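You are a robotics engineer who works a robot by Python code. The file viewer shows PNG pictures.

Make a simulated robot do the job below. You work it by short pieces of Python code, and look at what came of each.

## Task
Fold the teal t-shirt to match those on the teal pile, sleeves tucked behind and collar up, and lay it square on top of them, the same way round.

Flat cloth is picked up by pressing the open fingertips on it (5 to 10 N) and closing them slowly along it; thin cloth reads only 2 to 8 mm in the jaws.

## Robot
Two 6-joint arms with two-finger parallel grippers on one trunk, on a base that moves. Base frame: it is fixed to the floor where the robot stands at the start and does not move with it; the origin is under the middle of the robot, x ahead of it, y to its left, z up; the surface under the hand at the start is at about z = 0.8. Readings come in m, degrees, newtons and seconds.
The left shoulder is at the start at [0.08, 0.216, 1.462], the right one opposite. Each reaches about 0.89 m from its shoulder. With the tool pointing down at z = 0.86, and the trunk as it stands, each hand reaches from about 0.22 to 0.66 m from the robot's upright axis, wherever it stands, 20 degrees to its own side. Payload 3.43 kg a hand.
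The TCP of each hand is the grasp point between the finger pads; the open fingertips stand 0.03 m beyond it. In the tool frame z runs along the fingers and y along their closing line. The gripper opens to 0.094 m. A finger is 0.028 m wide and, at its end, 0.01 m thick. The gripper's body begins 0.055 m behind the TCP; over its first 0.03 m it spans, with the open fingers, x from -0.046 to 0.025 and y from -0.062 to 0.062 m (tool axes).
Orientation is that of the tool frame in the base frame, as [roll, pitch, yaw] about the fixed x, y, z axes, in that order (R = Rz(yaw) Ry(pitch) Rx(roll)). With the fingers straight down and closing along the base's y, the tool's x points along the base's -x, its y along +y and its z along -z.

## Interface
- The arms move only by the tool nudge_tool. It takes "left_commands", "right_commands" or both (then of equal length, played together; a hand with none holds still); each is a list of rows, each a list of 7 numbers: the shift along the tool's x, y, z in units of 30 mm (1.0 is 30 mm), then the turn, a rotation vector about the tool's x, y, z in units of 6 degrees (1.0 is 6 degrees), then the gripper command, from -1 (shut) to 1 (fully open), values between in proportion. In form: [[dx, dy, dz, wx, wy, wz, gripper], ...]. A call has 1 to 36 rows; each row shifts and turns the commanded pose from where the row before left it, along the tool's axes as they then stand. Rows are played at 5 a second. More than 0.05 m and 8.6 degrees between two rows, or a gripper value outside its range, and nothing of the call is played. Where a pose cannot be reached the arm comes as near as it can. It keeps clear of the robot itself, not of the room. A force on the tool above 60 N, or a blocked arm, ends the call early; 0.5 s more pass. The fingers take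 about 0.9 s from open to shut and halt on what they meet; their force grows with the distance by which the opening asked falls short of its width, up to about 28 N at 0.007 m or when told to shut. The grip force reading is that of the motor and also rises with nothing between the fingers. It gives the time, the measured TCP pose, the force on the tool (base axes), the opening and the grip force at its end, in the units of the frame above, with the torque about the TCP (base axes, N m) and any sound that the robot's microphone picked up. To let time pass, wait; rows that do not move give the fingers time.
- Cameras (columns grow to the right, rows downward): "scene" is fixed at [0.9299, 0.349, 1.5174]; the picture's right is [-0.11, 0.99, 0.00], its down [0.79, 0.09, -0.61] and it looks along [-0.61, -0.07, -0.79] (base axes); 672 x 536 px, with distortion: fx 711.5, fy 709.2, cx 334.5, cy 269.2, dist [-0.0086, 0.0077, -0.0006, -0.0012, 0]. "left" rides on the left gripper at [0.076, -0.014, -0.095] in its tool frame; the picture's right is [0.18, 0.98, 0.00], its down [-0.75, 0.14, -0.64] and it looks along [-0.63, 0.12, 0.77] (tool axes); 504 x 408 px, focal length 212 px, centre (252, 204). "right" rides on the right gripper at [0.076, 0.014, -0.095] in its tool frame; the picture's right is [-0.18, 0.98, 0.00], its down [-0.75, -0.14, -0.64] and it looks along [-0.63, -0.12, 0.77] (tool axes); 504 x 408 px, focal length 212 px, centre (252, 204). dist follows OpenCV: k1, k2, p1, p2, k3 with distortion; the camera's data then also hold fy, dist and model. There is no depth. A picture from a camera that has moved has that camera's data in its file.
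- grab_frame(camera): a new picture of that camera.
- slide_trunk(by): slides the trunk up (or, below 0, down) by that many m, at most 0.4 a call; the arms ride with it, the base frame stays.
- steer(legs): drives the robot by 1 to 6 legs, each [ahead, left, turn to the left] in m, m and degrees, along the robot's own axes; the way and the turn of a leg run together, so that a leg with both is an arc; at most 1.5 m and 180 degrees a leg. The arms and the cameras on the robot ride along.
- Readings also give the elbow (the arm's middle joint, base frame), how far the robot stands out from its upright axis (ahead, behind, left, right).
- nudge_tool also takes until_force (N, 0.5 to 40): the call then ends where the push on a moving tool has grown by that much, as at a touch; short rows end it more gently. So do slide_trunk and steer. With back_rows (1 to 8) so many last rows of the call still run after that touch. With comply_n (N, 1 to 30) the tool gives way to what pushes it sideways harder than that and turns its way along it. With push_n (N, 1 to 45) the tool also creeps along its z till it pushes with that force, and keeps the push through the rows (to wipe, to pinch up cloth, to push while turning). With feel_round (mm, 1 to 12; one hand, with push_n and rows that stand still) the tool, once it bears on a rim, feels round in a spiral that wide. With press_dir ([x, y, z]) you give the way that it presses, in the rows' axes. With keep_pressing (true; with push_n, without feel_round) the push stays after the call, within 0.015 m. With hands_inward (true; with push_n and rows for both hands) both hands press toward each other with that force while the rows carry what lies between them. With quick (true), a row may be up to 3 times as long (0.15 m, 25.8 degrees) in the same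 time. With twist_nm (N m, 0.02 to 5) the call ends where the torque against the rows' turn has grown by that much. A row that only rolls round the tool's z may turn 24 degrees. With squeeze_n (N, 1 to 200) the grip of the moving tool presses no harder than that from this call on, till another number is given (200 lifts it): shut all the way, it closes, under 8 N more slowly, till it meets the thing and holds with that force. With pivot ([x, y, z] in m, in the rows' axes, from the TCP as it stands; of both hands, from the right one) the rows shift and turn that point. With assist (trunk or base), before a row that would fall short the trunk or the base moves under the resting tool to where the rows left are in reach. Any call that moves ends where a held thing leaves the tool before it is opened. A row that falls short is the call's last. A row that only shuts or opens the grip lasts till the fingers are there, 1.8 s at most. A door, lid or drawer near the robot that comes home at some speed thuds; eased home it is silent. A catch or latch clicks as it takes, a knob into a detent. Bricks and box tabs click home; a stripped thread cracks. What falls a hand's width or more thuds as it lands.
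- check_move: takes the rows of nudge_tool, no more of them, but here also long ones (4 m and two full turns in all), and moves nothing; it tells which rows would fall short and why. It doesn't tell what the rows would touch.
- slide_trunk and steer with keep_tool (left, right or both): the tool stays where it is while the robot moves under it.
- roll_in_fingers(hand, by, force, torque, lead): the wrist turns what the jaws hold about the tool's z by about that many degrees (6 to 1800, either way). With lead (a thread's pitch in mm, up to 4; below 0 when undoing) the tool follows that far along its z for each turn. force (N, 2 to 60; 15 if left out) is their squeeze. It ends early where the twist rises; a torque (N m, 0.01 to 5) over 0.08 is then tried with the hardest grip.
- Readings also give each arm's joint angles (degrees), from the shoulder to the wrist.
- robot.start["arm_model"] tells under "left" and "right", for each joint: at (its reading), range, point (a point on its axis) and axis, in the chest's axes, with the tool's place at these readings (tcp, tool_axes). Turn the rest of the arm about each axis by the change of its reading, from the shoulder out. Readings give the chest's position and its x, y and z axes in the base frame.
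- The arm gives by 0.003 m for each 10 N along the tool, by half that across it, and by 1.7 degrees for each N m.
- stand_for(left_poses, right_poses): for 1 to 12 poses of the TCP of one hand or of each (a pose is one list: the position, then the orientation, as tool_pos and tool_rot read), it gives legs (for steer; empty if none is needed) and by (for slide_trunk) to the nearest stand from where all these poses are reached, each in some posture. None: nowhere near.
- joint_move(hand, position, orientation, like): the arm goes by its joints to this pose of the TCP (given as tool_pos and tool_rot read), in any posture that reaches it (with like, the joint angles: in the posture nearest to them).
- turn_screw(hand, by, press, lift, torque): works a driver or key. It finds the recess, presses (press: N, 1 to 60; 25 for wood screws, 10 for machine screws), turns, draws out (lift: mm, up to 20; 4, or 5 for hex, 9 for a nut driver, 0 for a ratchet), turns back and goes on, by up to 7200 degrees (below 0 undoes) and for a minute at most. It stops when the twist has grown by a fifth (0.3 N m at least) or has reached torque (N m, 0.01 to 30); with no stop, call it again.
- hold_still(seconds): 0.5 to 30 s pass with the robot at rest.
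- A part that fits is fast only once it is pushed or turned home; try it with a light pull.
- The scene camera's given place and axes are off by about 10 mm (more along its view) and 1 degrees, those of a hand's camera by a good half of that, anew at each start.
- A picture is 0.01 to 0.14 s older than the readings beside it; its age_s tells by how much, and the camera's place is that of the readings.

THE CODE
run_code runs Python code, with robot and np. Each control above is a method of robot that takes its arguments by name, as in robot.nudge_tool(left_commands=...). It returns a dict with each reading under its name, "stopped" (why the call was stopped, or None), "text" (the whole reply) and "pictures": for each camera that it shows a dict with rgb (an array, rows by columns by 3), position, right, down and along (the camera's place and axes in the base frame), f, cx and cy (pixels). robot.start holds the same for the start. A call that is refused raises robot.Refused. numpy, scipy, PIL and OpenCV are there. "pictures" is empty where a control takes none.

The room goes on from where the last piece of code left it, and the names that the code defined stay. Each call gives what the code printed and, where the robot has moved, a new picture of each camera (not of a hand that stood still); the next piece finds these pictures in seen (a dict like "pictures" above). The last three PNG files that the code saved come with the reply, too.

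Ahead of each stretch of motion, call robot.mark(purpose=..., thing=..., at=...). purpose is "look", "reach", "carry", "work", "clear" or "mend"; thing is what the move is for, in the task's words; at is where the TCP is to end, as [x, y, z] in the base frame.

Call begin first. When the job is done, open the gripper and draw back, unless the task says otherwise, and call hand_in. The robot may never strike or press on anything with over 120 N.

Request:
begin()

```text
The code runs in /workdir/runs/start0.
time_s: 0.0
left_tool_pos: [0.3699, 0.5197, 1.0117]
left_tool_rot: [-180.0, -0.1, 180.0]
left_contact_force: [0.0, 0.0, 0.0]
left_wrist_torque: [0.0, 0.0, 0.0]
left_width: 0.094
left_finger_force: 0.0
left_joint angles: [46.4, 12.8, 0.0, 102.1, 0.0, -115.0, -46.4]
left_elbow: [0.16, 0.3, 1.117]
right_tool_pos: [0.5456, 0.0943, 1.012]
right_tool_rot: [-180.0, 0.0, -180.0]
right_contact_force: [0.0, 0.0, 0.0]
right_wrist_torque: [0.0, 0.0, 0.0]
right_width: 0.094
right_finger_force: 0.0
right_joint angles: [-33.7, 35.5, 0.0, 66.3, 0.0, -101.8, 33.6]
right_elbow: [0.28, -0.082, 1.188]
trunk travel left (down, up): [-0.793, 0.047]
robot x, y, heading: [-0.0032, -0.0005, 0.2]
stands out: [0.6, 0.33, 0.58, 0.31]
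chest position: [0.0003, 0.0002, 1.4618]
chest axes: [[1.0, 0.0, -0.0002], [0.0, 1.0, -0.0001], [0.0002, 0.0001, 1.0]]
at 0 s; pictures: scene, right, left
```

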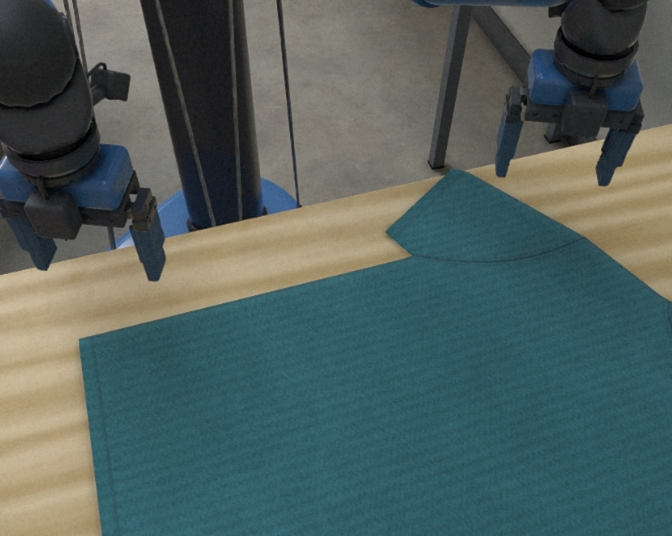

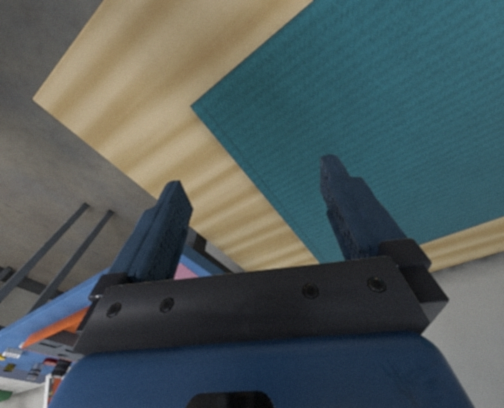

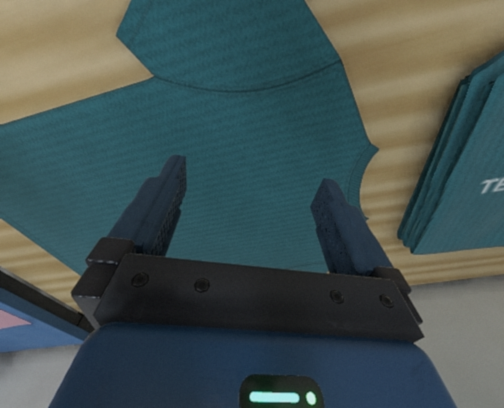

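```python
import numpy as np, cv2
from PIL import Image
from scipy.spatial.transform import Rotation as Rot
print(robot.start.keys())
for k,v in robot.start['pictures'].items():
    print(k,{a:(b if a!='rgb' else b.shape) for a,b in v.items()})
print(robot.start['arm_model'])
print([m for m in dir(robot) if not m.startswith('_')])
def cam(p):
    R=np.array([p['right'],p['down'],p['along']],float)
    K=np.array([[p['f'],0,p['cx']],[0,p.get('fy',p['f']),p['cy']],[0,0,1.]])
    d=np.array(p.get('dist',[0,0,0,0,0]),float)
    return R,np.array(p['position'],float),K,d
def proj(p,X):
    R,t,K,d=cam(p); X=np.asarray(X,float).reshape(-1,3)
    c=(X-t)@R.T
    x=c[:,0]/c[:,2];y=c[:,1]/c[:,2];r2=x*x+y*y
    k=1+d[0]*r2+d[1]*r2**2+d[4]*r2**3
    xd=x*k+2*d[2]*x*y+d[3]*(r2+2*x*x); yd=y*k+d[2]*(r2+2*y*y)+2*d[3]*x*y
    uv=np.stack([K[0,0]*xd+K[0,2],K[1,1]*yd+K[1,2]],1)
    uv[c[:,2]<=0.01]=-1e4
    return uv
def ray(p,uv):
    R,t,K,d=cam(p)
    n=cv2.undistortPoints(np.array(uv,float).reshape(-1,1,2),K,d).reshape(-1,2)
    r=np.c_[n,np.ones(len(n))]@np.linalg.inv(R).T
    return t,r/np.linalg.norm(r,axis=1,keepdims=True)
def bp(p,uv,z=0.8):
    t,r=ray(p,uv)
    return t+r*((z-t[2])/r[:,2])[:,None]
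def ortho(p,z=0.8,xr=(0.1,1.3),yr=(-0.4,1.2),res=0.0015,grid=True):
    xs=np.arange(xr[1],xr[0],-res); ys=np.arange(yr[1],yr[0],-res)
    X,Y=np.meshgrid(xs,ys,indexing='ij')
    uv=proj(p,np.stack([X,Y,np.full_like(X,z)],-1)).reshape(len(xs),len(ys),2).astype(np.float32)
    im=cv2.remap(p['rgb'],uv[...,0],uv[...,1],cv2.INTER_CUBIC)
    if grid:
        im=im.copy()
        for x in np.arange(np.ceil(xr[0]*10)/10,xr[1],0.1):
            r=int(round((xr[1]-x)/res)); ov=im.copy(); cv2.line(ov,(0,r),(im.shape[1],r),(255,255,255),1); im=cv2.addWeighted(ov,.3,im,.7,0); cv2.putText(im,'%.1f'%x,(2,r-2),0,0.4,(255,255,0),1)
        for y in np.arange(np.ceil(yr[0]*10)/10,yr[1],0.1):
            c=int(round((yr[1]-y)/res)); ov=im.copy(); cv2.line(ov,(c,0),(c,im.shape[0]),(255,255,255),1); im=cv2.addWeighted(ov,.3,im,.7,0); cv2.putText(im,'%.1f'%y,(c+2,12),0,0.4,(255,255,0),1)
    return im
def save(im,n,s=1):
    if s!=1: im=cv2.resize(im,None,fx=s,fy=s,interpolation=cv2.INTER_CUBIC)
    Image.fromarray(im).save(n)
P0=robot.start['pictures']
for k in P0: save(ortho(P0[k]),f'o_{k}.png')
```

```text
dict_keys(['stopped', 'text', 'time_s', 'left_tool_pos', 'left_tool_rot', 'left_contact_force', 'left_wrist_torque', 'left_width', 'left_finger_force', 'left_joint angles', 'left_elbow', 'right_tool_pos', 'right_tool_rot', 'right_contact_force', 'right_wrist_torque', 'right_width', 'right_finger_force', 'right_joint angles', 'right_elbow', 'trunk travel left (down, up)', 'robot x, y, heading', 'stands out', 'chest position', 'chest axes', 'pictures', 'arm_model'])
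scene {'position': array([0.9299, 0.349 , 1.5174]), 'right': array([-0.1148,  0.9934,  0.    ]), 'down': array([ 0.7863,  0.0909, -0.6111]), 'along': array([-0.607 , -0.0701, -0.7916]), 'f': 711.5, 'cx': 334.5, 'cy': 269.2, 'fy': 709.2, 'dist': array([-0.0086,  0.0077, -0.0006, -0.0012,  0.    ]), 'model': 'radial', 'age_s': 0.091, 'rgb': (536, 672, 3)}
right {'position': array([0.469 , 0.1093, 1.1066]), 'right': array([ 1.832e-01,  9.831e-01, -7.000e-04]), 'down': array([ 0.7532, -0.1399,  0.6427]), 'along': array([ 0.6317, -0.1182, -0.7662]), 'f': 212.5, 'cx': 252.0, 'cy': 204.0, 'age_s': 0.035, 'rgb': (408, 504, 3)}
left {'position': array([0.2948, 0.505 , 1.1069]), 'right': array([-1.852e-01,  9.827e-01, -9.000e-04]), 'down': array([0.7541, 0.1427, 0.6412]), 'along': array([ 0.6302,  0.1181, -0.7674]), 'f': 212.5, 'cx': 252.0, 'cy': 204.0, 'age_s': 0.026, 'rgb': (408, 504, 3)}
{'left': {'at': [46.37, 12.82, 0.0, 102.1, -0.01, -114.96, -46.36], 'range': [[-107.0, 107.0], [-66.0, 124.0], [0.0, 0.0], [2.0, 147.0], [-164.0, 164.0], [-115.0, 115.0], [-172.0, 172.0]], 'point': [[0.0797, 0.2154, 0.1021], [0.0797, 0.2154, 0.0003], [0.0963, 0.2329, -0.1058], [0.1601, 0.2998, -0.3449], [0.2345, 0.3778, -0.3356], [0.3696, 0.5195, -0.2446], [0.3696, 0.5195, -0.3146]], 'axis': [[-0.0002, -0.0001, 1.0], [0.7238, -0.69, 0.0001], [0.0, 0.0, 0.0], [0.7238, -0.69, 0.0001], [-0.6257, -0.6564, -0.4215], [0.7239, -0.6899, -0.0002], [0.0005, 0.0003, 1.0]], 'slides': [False, False, False, False, False, False, False], 'tcp': [0.3695, 0.5194, -0.4496], 'tool_axes': [[-1.0, -0.0002, 0.0005], [-0.0002, 1.0, -0.0003], [-0.0005, -0.0003, -1.0]]}, 'right': {'at': [-33.66, 35.49, 0.0, 66.34, -0.03, -101.79, 33.64], 'range': [[-107.0, 107.0], [-66.0, 124.0], [0.0, 0.0], [2.0, 147.0], [-164.0, 164.0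], [-115.0, 115.0], [-172.0, 172.0]], 'point': [[0.0797, -0.2158, 0.1021], [0.0797, -0.2158, 0.0002], [0.1322, -0.1808, -0.0883], [0.28, -0.0825, -0.2734], [0.3691, -0.0231, -0.2887], [0.545, 0.094, -0.2444], [0.545, 0.094, -0.3144]], 'axis': [[0.0002, 0.0001, -1.0], [0.5543, -0.8323, 0.0], [0.0, 0.0, 0.0], [0.5543, -0.8323, 0.0], [0.8146, 0.5425, 0.2053], [0.5542, -0.8324, 0.0005], [0.0011, 0.0001, -1.0]], 'slides': [False, False, False, False, False, False, False], 'tcp': [0.5452, 0.094, -0.4494], 'tool_axes': [[-1.0, -0.0003, -0.0011], [-0.0003, 1.0, 0.0001], [0.0011, 0.0001, -1.0]]}}
['Refused', 'start']
at 0 s; pictures: o_scene.png, o_right.png, o_left.png
```

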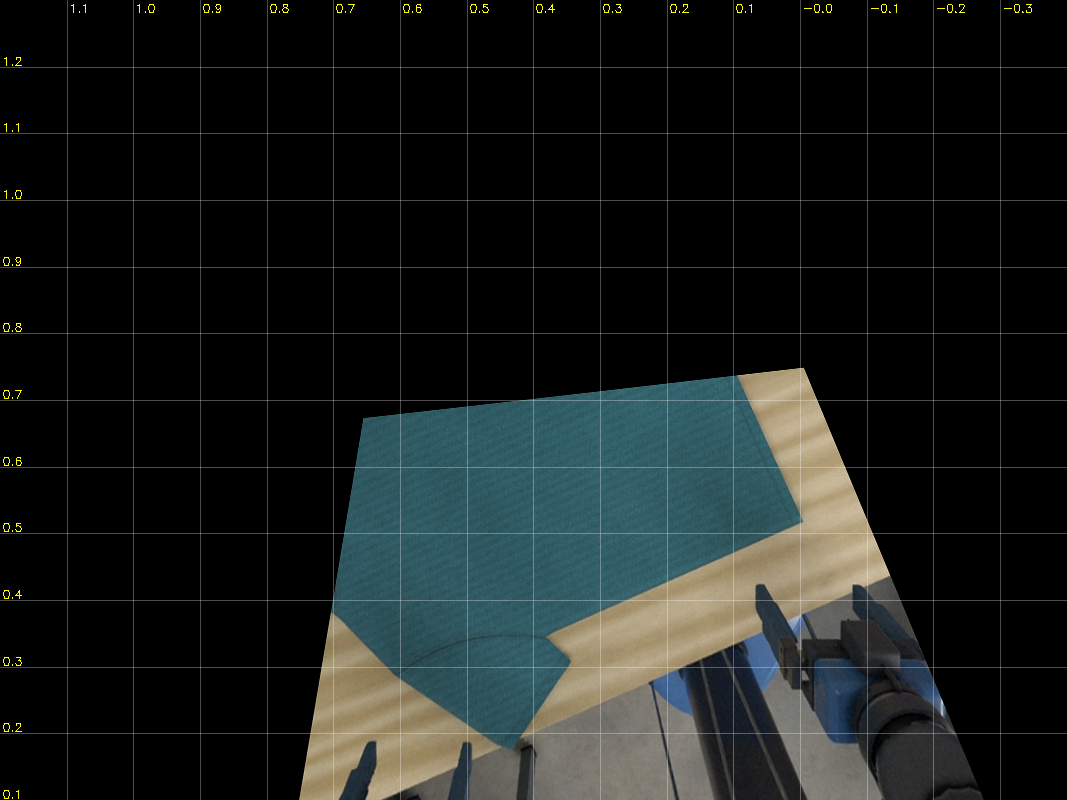

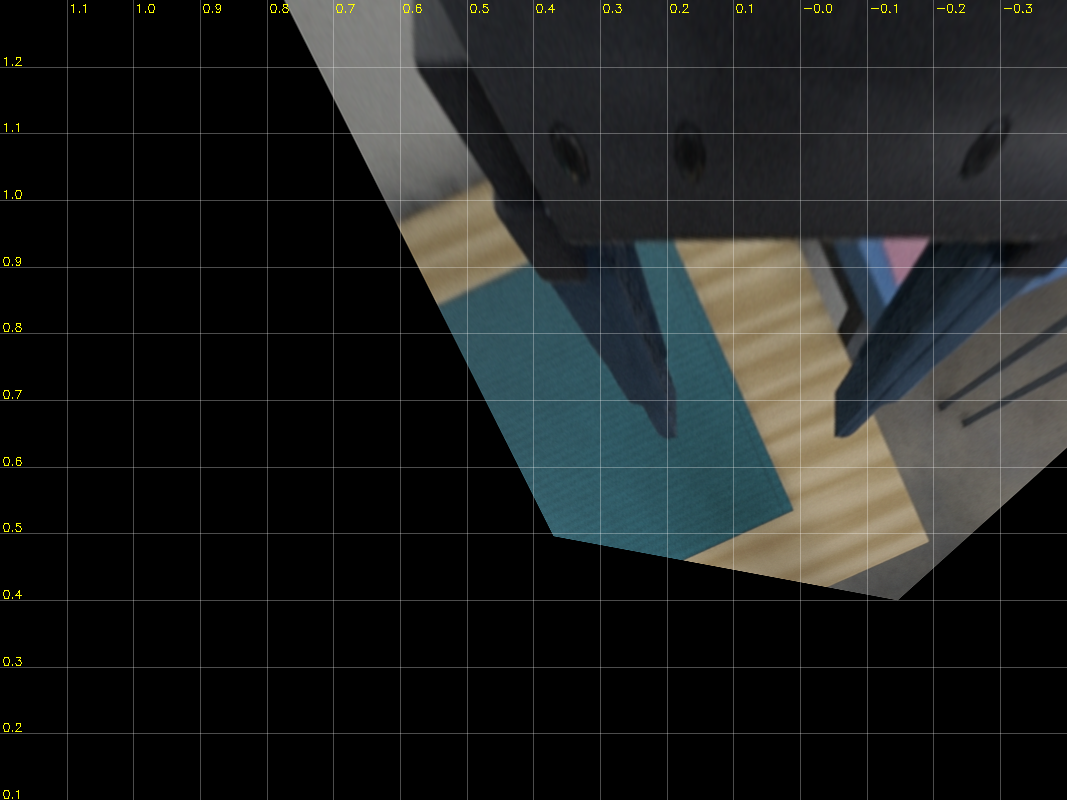

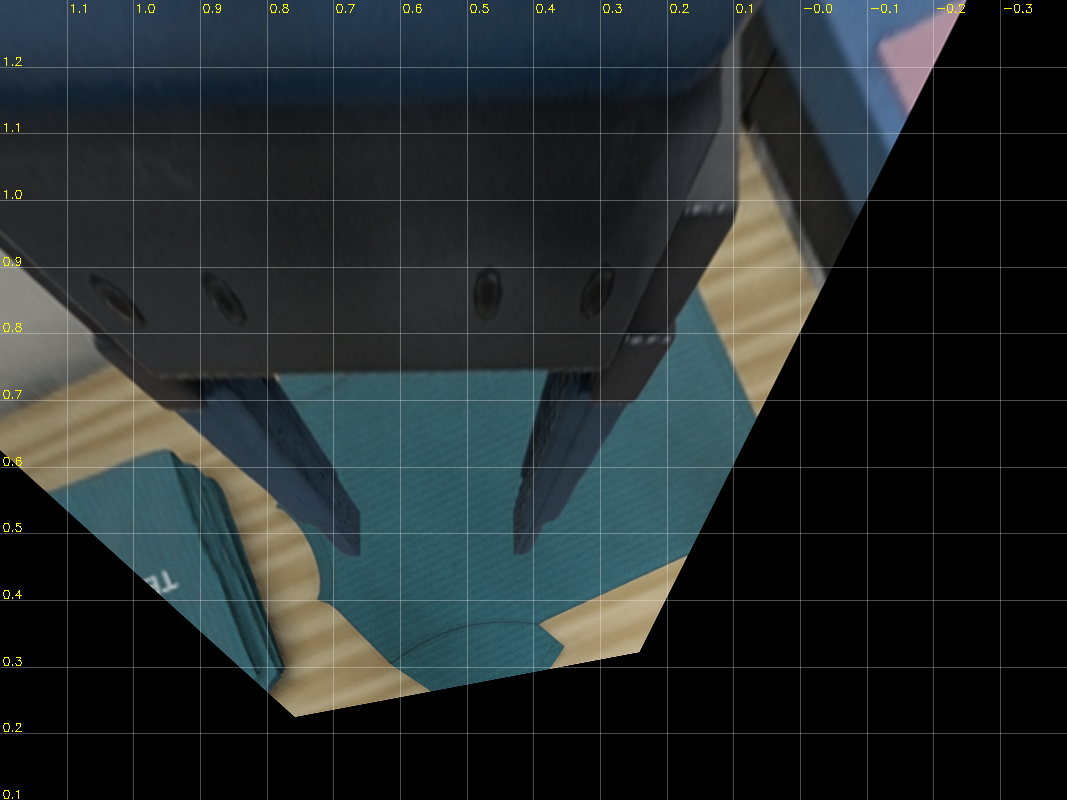

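```python
save(P0['left']['rgb'],'l.png',2.5); save(P0['right']['rgb'],'r.png',2.5); save(P0['scene']['rgb'],'s.png',2)
```

```text
at 0 s; pictures: l.png, r.png, s.png
```

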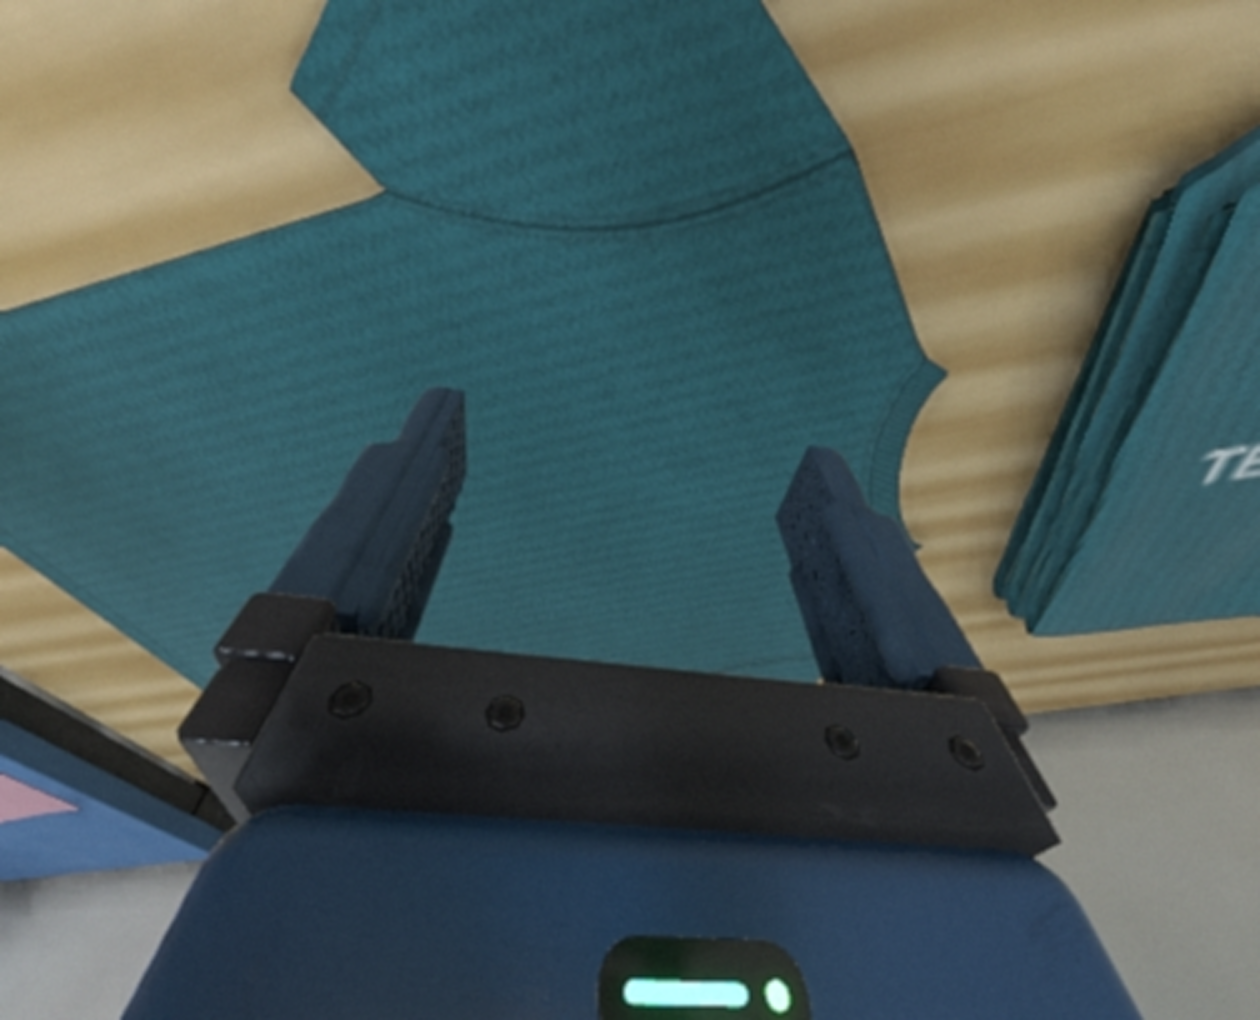

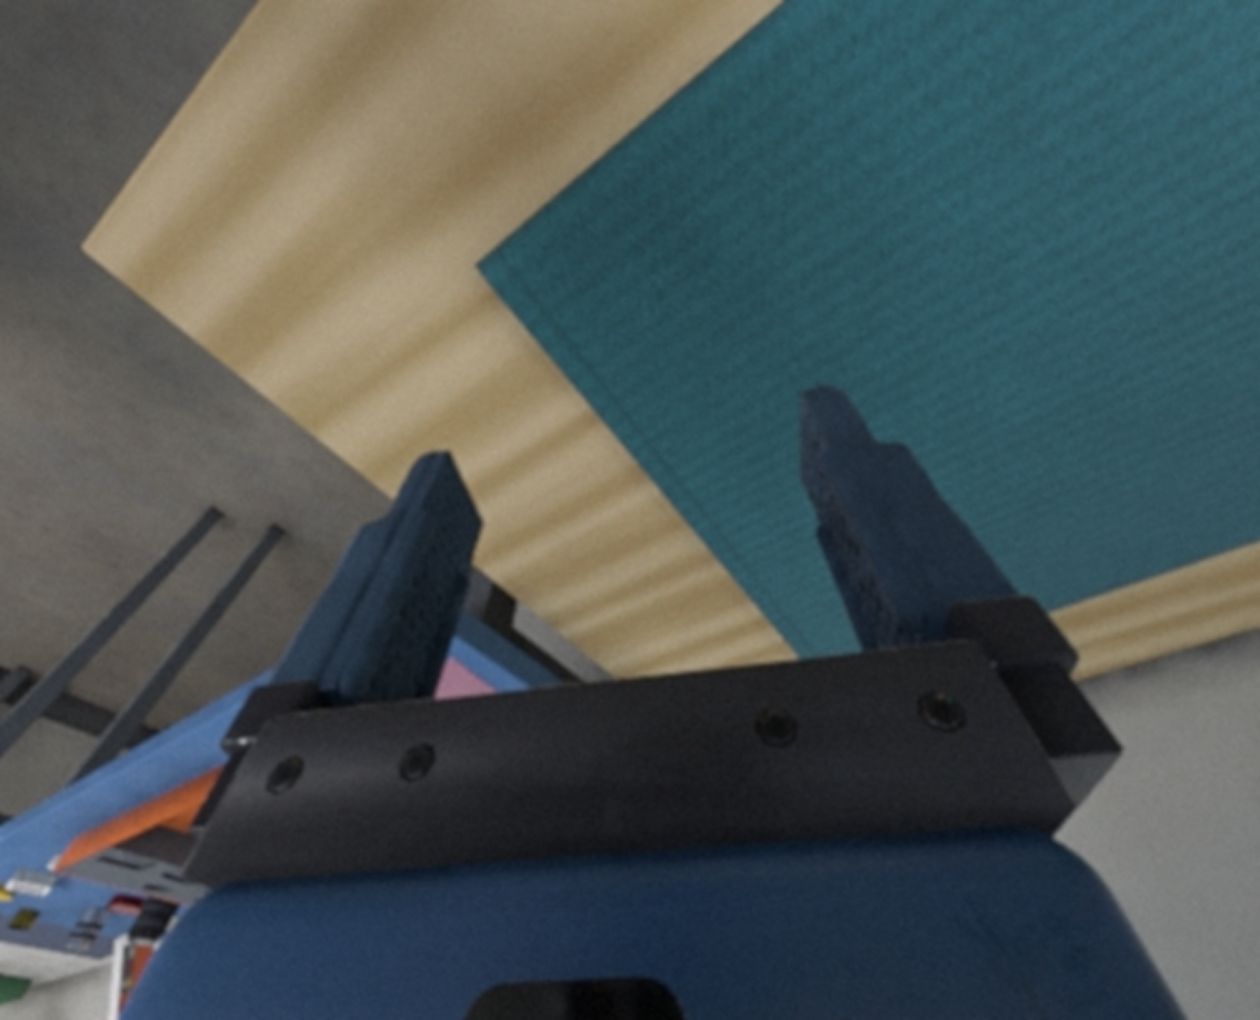

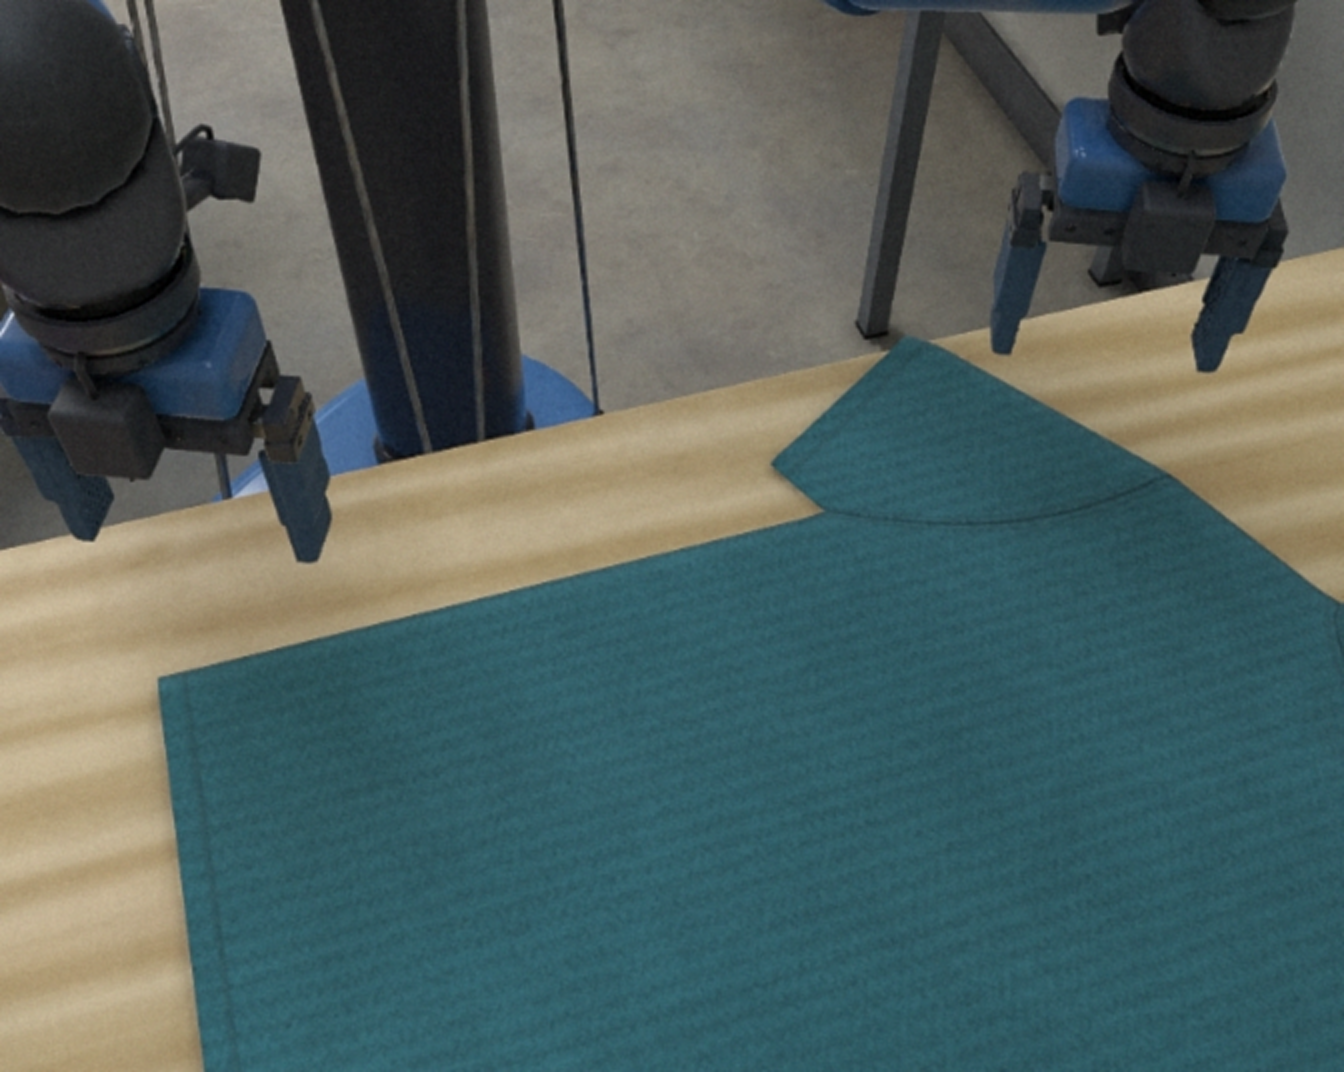

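```python
np.set_printoptions(precision=4,suppress=True,linewidth=150)
S=P0['scene'];L=P0['left'];Rr=P0['right']
sp={'hemN':(159,678),'pitN':(824,512),'slvLo':(771,464),'slvUp':(908,334),'shN':(1170,475),'edgeA':(0,549),'edgeB':(1344,249),'hem2':(205,1072)}
for z in (0.79,0.8,0.81):
    print('z',z)
    W={k:bp(S,[(np.array(v)+.5)/2-.5],z)[0] for k,v in sp.items()}
    for k in W: print(' ',k,W[k])
    for a,b in (('hemN','pitN'),('edgeA','edgeB')):
        d=W[b]-W[a]; print(a,b,np.degrees(np.arctan2(-d[0],d[1])),np.linalg.norm(d))
    lp={'pitN':(386,190),'slvLo':(290,89),'shN':(853,150),'neckN':(948,373),'neckF':(922,546),'side':(0,312)}
    for k,v in lp.items(): print('  L',k,bp(L,[(np.array(v)+.5)/2.5-.5],z)[0])
    rp={'hemN':(476,264),'corner':(81,246),'side':(783,0),'edge':(260,0),'far1':(1060,609),'far2':(1260,540),'tf':(1260,628)}
    for k,v in rp.items(): print('  R',k,bp(Rr,[(np.array(v)+.5)/2.5-.5],z)[0])
print('base')
for z in (0.1,0.2,0.3):
    print(z,bp(S,[(298,205),(262,178),(180,190),(116,246),(113,246),(280,186)],z)[:,:2].round(3).tolist())
print('feet',bp(S,[(437,167),(552,141)],0))
# fingertips
for h in ('left','right'):
    p=np.array(robot.start[h+'_tool_pos'])
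    print(h,(proj(S,[p+[0,s*0.052,-0.03] for s in (-1,1)])+.5)*2-.5)
```

```text
z 0.79
  hemN [ 0.5125 -0.0077  0.79  ]
  pitN [0.3382 0.3826 0.79  ]
  slvLo [0.3007 0.3451 0.79  ]
  slvUp [0.1645 0.4352 0.79  ]
  shN [0.2797 0.6117 0.79  ]
  edgeA [ 0.4297 -0.1415  0.79  ]
  edgeB [0.0319 0.7678 0.79  ]
  hem2 [0.7352 0.0924 0.79  ]
hemN pitN 24.062456490159914 0.42740781498948255
edgeA edgeB 23.628638289023385 0.9925190924239643
  L pitN [0.3663 0.3894 0.79  ]
  L slvLo [0.3322 0.3496 0.79  ]
  L shN [0.3055 0.6189 0.79  ]
  L neckN [0.4047 0.7316 0.79  ]
  L neckF [0.5476 0.7961 0.79  ]
  L side [0.4737 0.1579 0.79  ]
  R hemN [0.537  0.0083 0.79  ]
  R corner [ 0.4885 -0.2015  0.79  ]
  R side [0.4598 0.1775 0.79  ]
  R edge [ 0.4186 -0.044   0.79  ]
  R far1 [0.9182 0.4271 0.79  ]
  R far2 [0.8543 0.5588 0.79  ]
  R tf [0.9831 0.6236 0.79  ]
z 0.8
  hemN [ 0.5182 -0.0028  0.8   ]
  pitN [0.3463 0.3821 0.8   ]
  slvLo [0.3093 0.3451 0.8   ]
  slvUp [0.175 0.434 0.8  ]
  shN [0.2886 0.6081 0.8   ]
  edgeA [ 0.4366 -0.1348  0.8   ]
  edgeB [0.0443 0.762  0.8   ]
  hem2 [0.7378 0.096  0.8   ]
hemN pitN 24.06245649015992 0.4215319858034847
edgeA edgeB 23.628638289023396 0.9788743427343306
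  L pitN [0.364  0.3931 0.8   ]
  L slvLo [0.331  0.3545 0.8   ]
  L shN [0.3052 0.6153 0.8   ]
  L neckN [0.4013 0.7244 0.8   ]
  L neckF [0.5396 0.7869 0.8   ]
  L side [0.468  0.1689 0.8   ]
  R hemN [0.5348 0.0115 0.8   ]
  R corner [ 0.4879 -0.1917  0.8   ]
  R side [0.4601 0.1753 0.8   ]
  R edge [ 0.4202 -0.0391  0.8   ]
  R far1 [0.904 0.417 0.8  ]
  R far2 [0.8421 0.5446 0.8   ]
  R tf [0.9669 0.6073 0.8   ]
z 0.81
  hemN [0.5239 0.0021 0.81  ]
  pitN [0.3545 0.3817 0.81  ]
  slvLo [0.318  0.3452 0.81  ]
  slvUp [0.1855 0.4329 0.81  ]
  shN [0.2975 0.6045 0.81  ]
  edgeA [ 0.4435 -0.128   0.81  ]
  edgeB [0.0566 0.7563 0.81  ]
  hem2 [0.7405 0.0995 0.81  ]
hemN pitN 24.062456490159914 0.4156561566174869
edgeA edgeB 23.628638289023392 0.9652295930446967
  L pitN [0.3618 0.3967 0.81  ]
  L slvLo [0.3298 0.3594 0.81  ]
  L shN [0.3048 0.6117 0.81  ]
  L neckN [0.3978 0.7173 0.81  ]
  L neckF [0.5317 0.7777 0.81  ]
  L side [0.4624 0.1798 0.81  ]
  R hemN [0.5327 0.0147 0.81  ]
  R corner [ 0.4872 -0.1819  0.81  ]
  R side [0.4604 0.1732 0.81  ]
  R edge [ 0.4218 -0.0343  0.81  ]
  R far1 [0.8898 0.407  0.81  ]
  R far2 [0.8299 0.5304 0.81  ]
  R tf [0.9506 0.5911 0.81  ]
base
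0.1 [[-0.364, 0.1], [-0.455, -0.015], [-0.383, -0.231], [-0.168, -0.345], [-0.167, -0.353], [-0.43, 0.04]]
0.2 [[-0.273, 0.118], [-0.357, 0.011], [-0.29, -0.19], [-0.09, -0.296], [-0.089, -0.304], [-0.334, 0.062]]
0.3 [[-0.182, 0.135], [-0.259, 0.037], [-0.198, -0.149], [-0.013, -0.247], [-0.012, -0.254], [-0.238, 0.084]]
feet [[-0.6598  0.4784  0.    ]
 [-0.8183  0.834   0.    ]]
left [[1012.1303  347.2519]
 [1211.0697  363.3749]]
right [[122.9561 532.7742]
 [336.0516 552.7627]]
at 0 s; pictures: none, as the robot has not moved
```

```python
TH=np.radians(23.9)
EV=np.array([np.cos(TH),np.sin(TH),0]);EU=np.array([-np.sin(TH),np.cos(TH),0]);EZ=np.array([0,0,1.])
RT=np.stack([EV,EU,EZ],1)   # table frame (v,u,z) -> base
def T2B(p): return np.asarray(p,float)@RT.T
def B2T(p): return np.asarray(p,float)@RT
st=dict(robot.start)
LOG=[]
def upd(r):
    global st
    st={**st,**r}
    if r.get('stopped'): print('STOPPED',r['stopped'])
    return r
def show():
    for h in ('left','right'):
        R=RT.T@Rot.from_euler('xyz',st[h+'_tool_rot'],degrees=True).as_matrix()
        print(h,'T',B2T(st[h+'_tool_pos']),'z',R[:,2].round(2),'y',R[:,1].round(2),'F',st[h+'_contact_force'],'w',st[h+'_width'],'gf',st[h+'_finger_force'],'q',st[h+'_joint angles'],'elb',B2T(st[h+'_elbow']).round(3))
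    b=st['robot x, y, heading']; print('base T',B2T([b[0],b[1],0])[:2],b[2],'chest',B2T(st['chest position']),st['trunk travel left (down, up)'],'out',st['stands out'],'t',st['time_s'])
def leg_to(v,u,head):
    b=st['robot x, y, heading']; h=np.radians(b[2])
    d=T2B([v,u,0])[:2]-np.array(b[:2]); c,s=np.cos(h),np.sin(h)
    d=np.array([c*d[0]+s*d[1],-s*d[0]+c*d[1]]); t=np.radians(head)-h
    if abs(t)>1e-4:
        V=np.array([[np.sin(t),-(1-np.cos(t))],[1-np.cos(t),np.sin(t)]])/t
        d=np.linalg.solve(V,d)
    return [float(d[0]),float(d[1]),float(np.degrees(t))]
def orthoT(p,z=0.8,vr=(0.15,1.25),ur=(-0.45,1.25),res=0.0014,grid=True):
    xs=np.arange(vr[1],vr[0],-res); ys=np.arange(ur[1],ur[0],-res)
    X,Y=np.meshgrid(xs,ys,indexing='ij')
    uv=proj(p,T2B(np.stack([X,Y,np.full_like(X,z)],-1).reshape(-1,3))).reshape(len(xs),len(ys),2).astype(np.float32)
    im=cv2.remap(p['rgb'],uv[...,0],uv[...,1],cv2.INTER_CUBIC)
    return gridit(im,vr,ur,res) if grid else im
def gridit(im,vr,ur,res,step=0.1):
    im=im.copy(); ov=im.copy()
    for x in np.arange(np.ceil(vr[0]/step)*step,vr[1],step):
        r=int(round((vr[1]-x)/res)); cv2.line(ov,(0,r),(im.shape[1],r),(255,255,255),1)
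    for y in np.arange(np.ceil(ur[0]/step)*step,ur[1],step):
        c=int(round((ur[1]-y)/res)); cv2.line(ov,(c,0),(c,im.shape[0]),(255,255,255),1)
    im=cv2.addWeighted(ov,.25,im,.75,0)
    for x in np.arange(np.ceil(vr[0]/step)*step,vr[1],step):
        cv2.putText(im,'%.2f'%x,(2,int(round((vr[1]-x)/res))-2),0,0.4,(255,255,0),1)
    for y in np.arange(np.ceil(ur[0]/step)*step,ur[1],step):
        cv2.putText(im,'%.2f'%y,(int(round((ur[1]-y)/res))+2,12),0,0.4,(255,255,0),1)
    return im
def snap(name,cams=('scene','left','right')):
    d={}
    for c in cams:
        r=robot.grab_frame(camera=c); d[c]=r['pictures'][c]
    d['st']={k:v for k,v in st.items() if k not in('pictures','text','arm_model')}
    SN[name]=d; return d
SN={'start':{**P0,'st':{k:v for k,v in st.items() if k not in('pictures','text','arm_model')}}}
lg=leg_to(0.0,0.13,23.9); print(lg)
robot.mark(purpose='reach',thing='teal t-shirt (stand square to the table)',at=T2B([0.37,0.65,1.012]).tolist())
r=upd(robot.steer(legs=[lg])); print(r['text']); show()
d=snap('s1')
save(orthoT(d['left']),'ol.png'); save(orthoT(d['right']),'or.png'); save(d['left']['rgb'],'l.png',2.5)
```

```text
[-0.023629753521249165, 0.127960754395419, 23.7]
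time_s: 2.2
left_tool_pos: [0.078, 0.7473, 1.0109]
left_tool_rot: [-179.9, -0.1, -156.2]
left_contact_force: [-0.6, 0.1, 0.8]
left_wrist_torque: [0.07, 0.02, 0.09]
left_width: 0.094
left_finger_force: 0.0
left_joint angles: [46.4, 12.8, 0.0, 102.1, 0.0, -115.0, -46.4]
left_elbow: [-0.024, 0.46, 1.1169]
right_tool_pos: [0.4108, 0.4295, 1.0116]
right_tool_rot: [-179.9, 0.0, -156.1]
right_contact_force: [-0.3, -0.6, -0.7]
right_wrist_torque: [0.07, -0.09, -0.02]
right_width: 0.094
right_finger_force: 0.2
right_joint angles: [-33.7, 35.5, 0.0, 66.2, 0.0, -101.7, 33.6]
right_elbow: [0.24, 0.16, 1.189]
trunk travel left (down, up): [-0.793, 0.047]
robot x, y, heading: [-0.0479, 0.1234, 23.8]
stands out: [0.6, 0.38, 0.58, 0.35]
chest position: [-0.0503, 0.1234, 1.4618]
chest axes: [[0.9147, 0.4041, -0.0001], [-0.4041, 0.9147, -0.0016], [-0.0006, 0.0015, 1.0]]
left T [0.3741 0.6516 1.0109] z [-0. -0. -1.] y [ 0.  1. -0.] F [-0.6, 0.1, 0.8] w 0.094 gf 0.0 q [46.4, 12.8, 0.0, 102.1, 0.0, -115.0, -46.4] elb [0.164 0.43  1.117]
right T [0.5496 0.2262 1.0116] z [ 0. -0. -1.] y [-0.  1. -0.] F [-0.3, -0.6, -0.7] w 0.094 gf 0.2 q [-33.7, 35.5, 0.0, 66.2, 0.0, -101.7, 33.6] elb [0.284 0.049 1.189]
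base T [0.0062 0.1322] 23.8 chest [0.004  0.1332 1.4618] [-0.793, 0.047] out [0.6, 0.38, 0.58, 0.35] t 2.2
at 2 s; pictures: scene, right, left, ol.png, or.png, l.png
```

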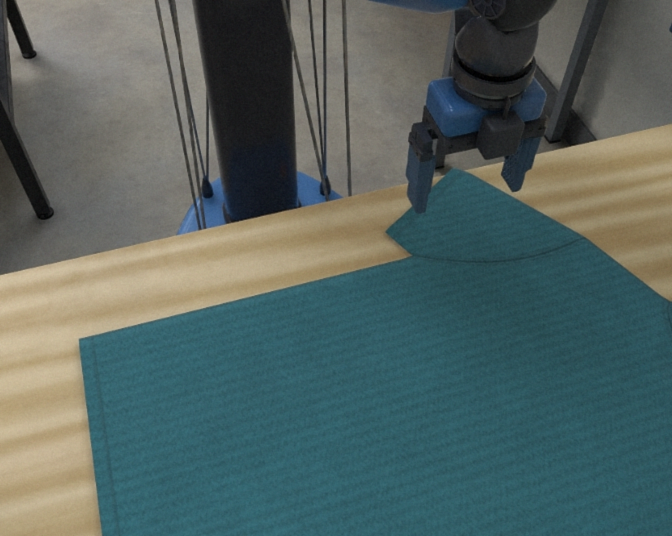

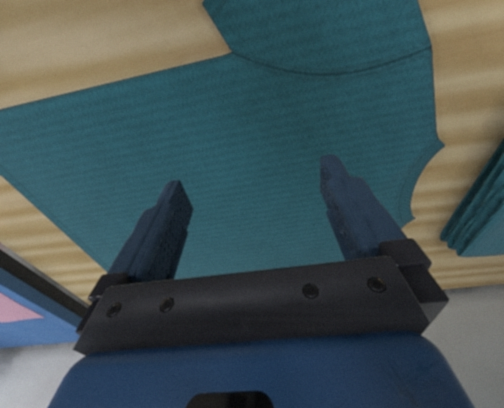

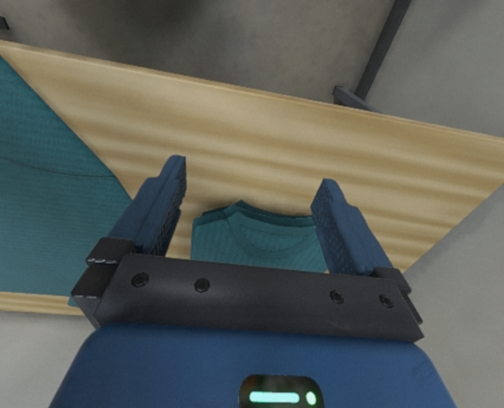

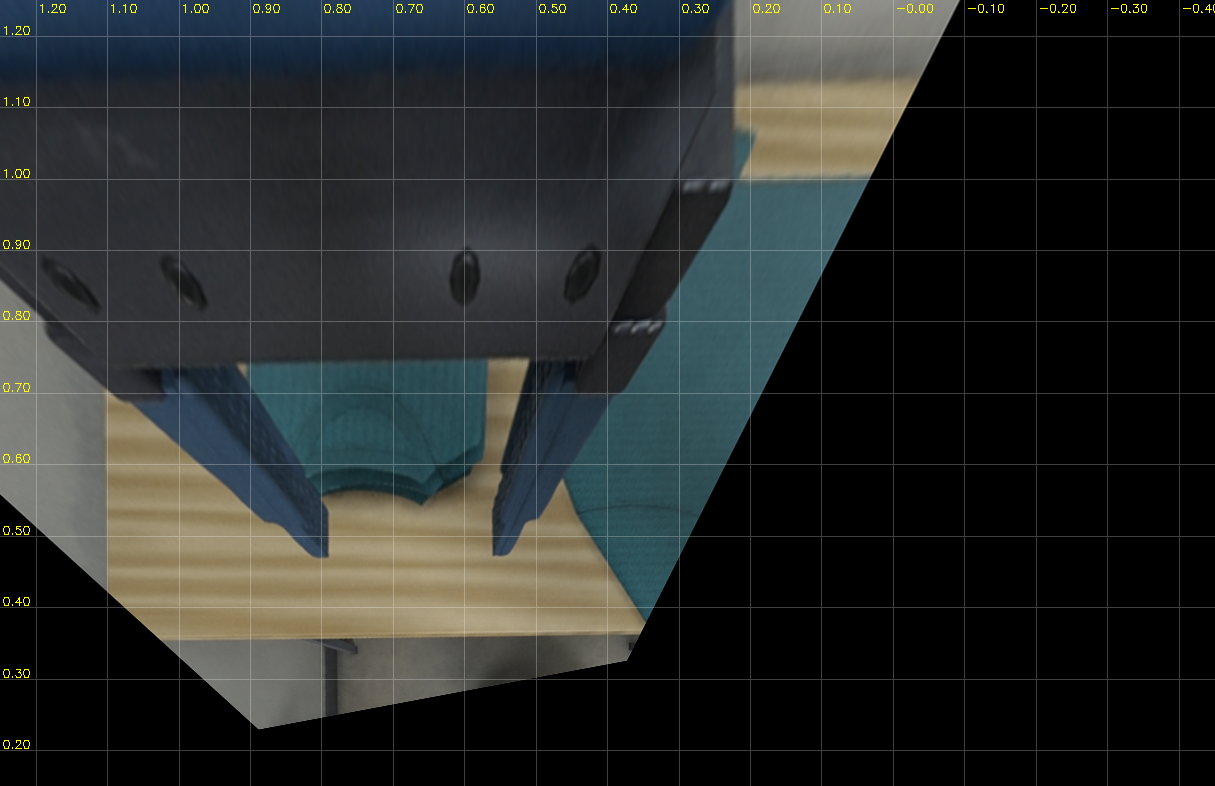

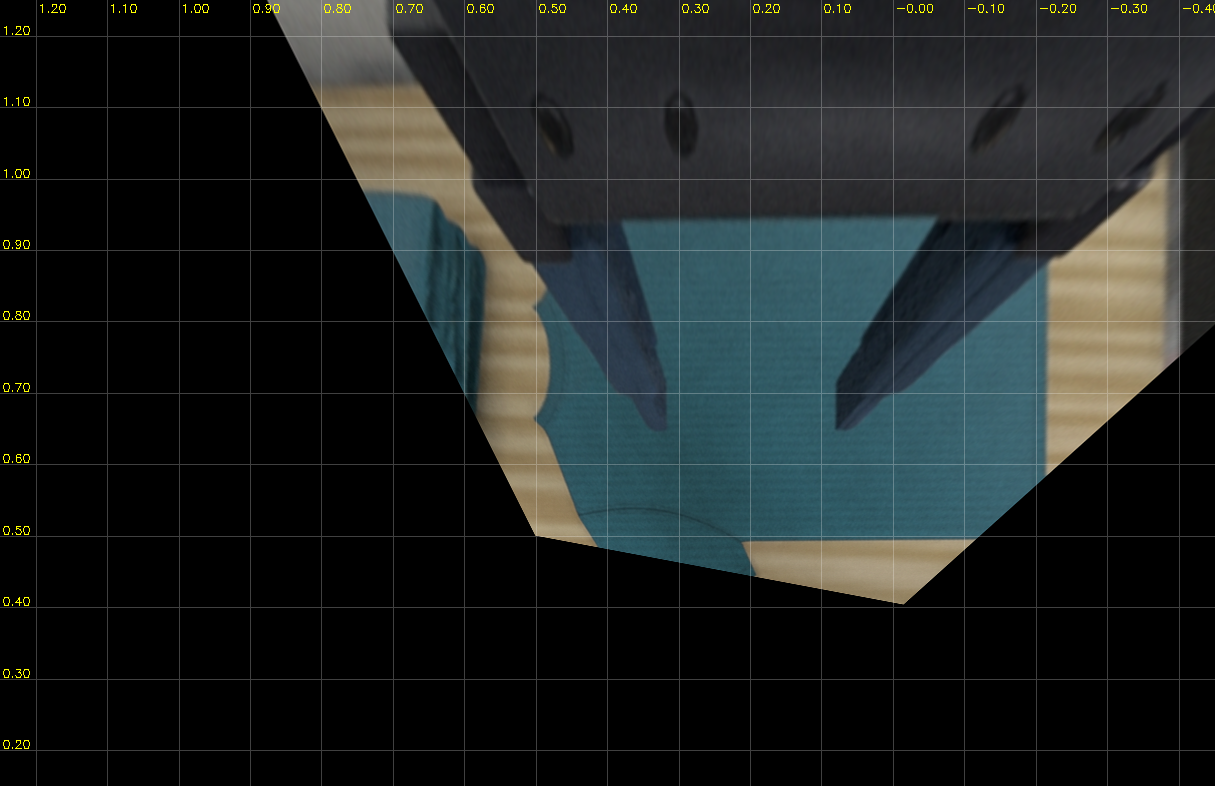

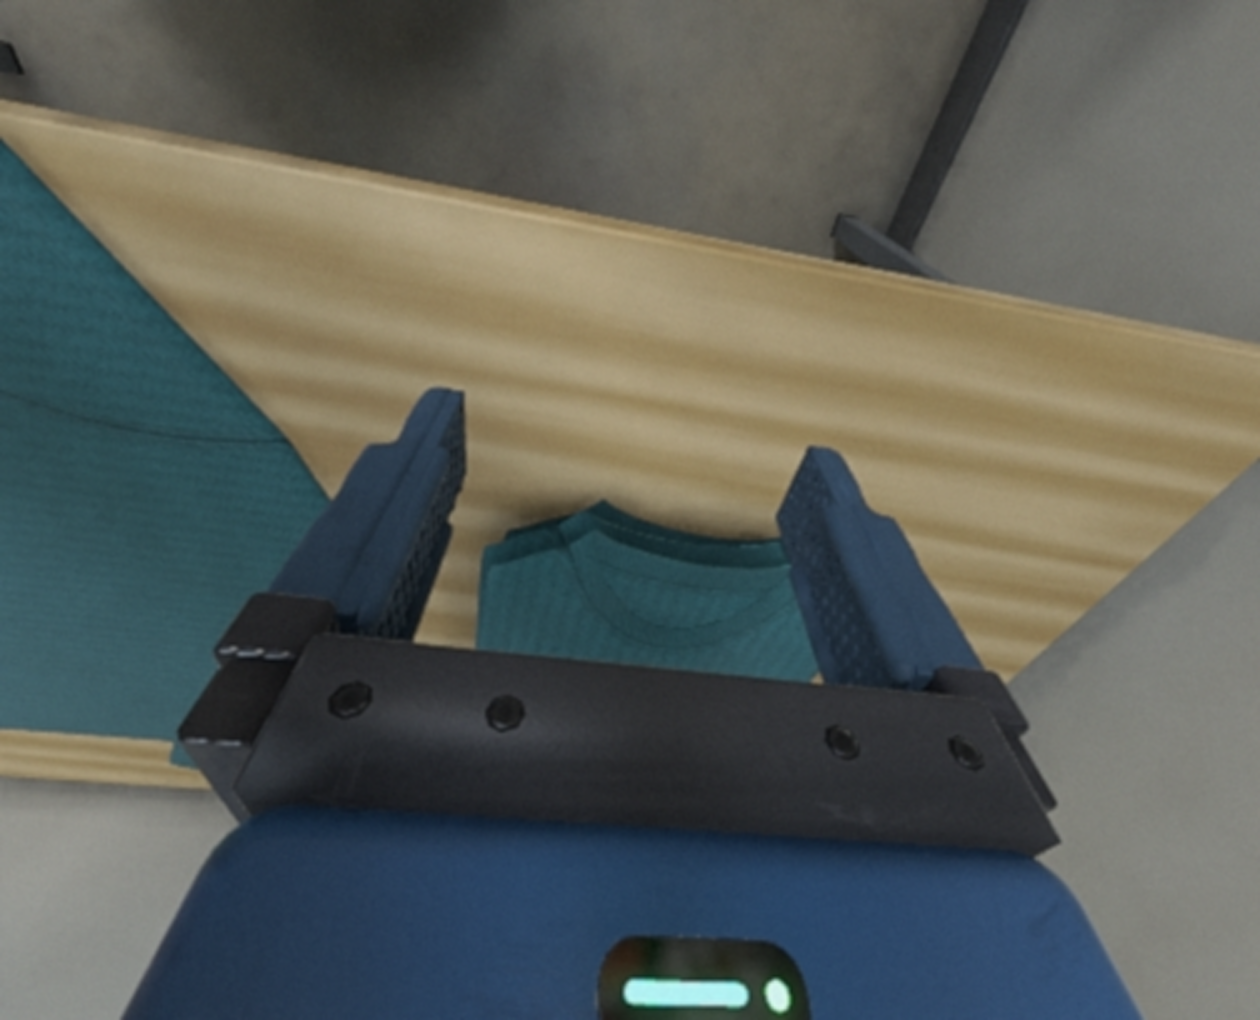

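```python
a=SN['start']['scene']['rgb'][0:270,90:390]; b=SN['s1']['scene']['rgb'][0:270,110:410]
g=lambda im:(255*(im/255.)**0.7).astype(np.uint8)
save(g(a),'a.png',4); save(g(b),'b.png',4); save(SN['s1']['right']['rgb'],'r.png',2.5)
def Rtool(yaw=0,tilt=0,tdir=0):
    # table frame. yaw about vertical (0: closing along u, camera toward robot); tilt: tips lean toward azimuth tdir (0 = +v)
    R0=Rot.from_euler('z',yaw,degrees=True).as_matrix()@np.diag([-1.,1,-1])
    ax=np.array([np.sin(np.radians(tdir)),-np.cos(np.radians(tdir)),0])
    return Rot.from_rotvec(ax*np.radians(tilt)).as_matrix()@R0
def pose6(p,R): return T2B(p).tolist()+Rot.from_matrix(RT@R).as_euler('xyz',degrees=True).tolist()
print(Rtool(0,30)[:,2])
for vv,t in ((0.8,0),(0.9,0),(0.98,0),(1.06,0),(1.06,20),(1.06,40)):
    try:
        r=robot.stand_for(left_poses=[pose6([vv,0.34,0.83],Rtool(0,t))],right_poses=[pose6([min(vv,0.975),-0.18,0.83],Rtool(0,t))])
        print(vv,t,r['text'])
    except robot.Refused as e: print(vv,t,'ref',e)
```

```text
[ 0.5    0.    -0.866]
0.8 0 legs: [[0.225, -0.075, 0.0]]
by: -0.2
0.9 0 legs: [[0.225, -0.075, 0.0]]
by: -0.3
0.98 0 legs: None
by: None
1.06 0 legs: None
by: None
1.06 20 legs: None
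by: None
1.06 40 legs: [[0.225, 0.0, 0.0]]
by: -0.4
at 2 s; pictures: scene, a.png, b.png, r.png
```

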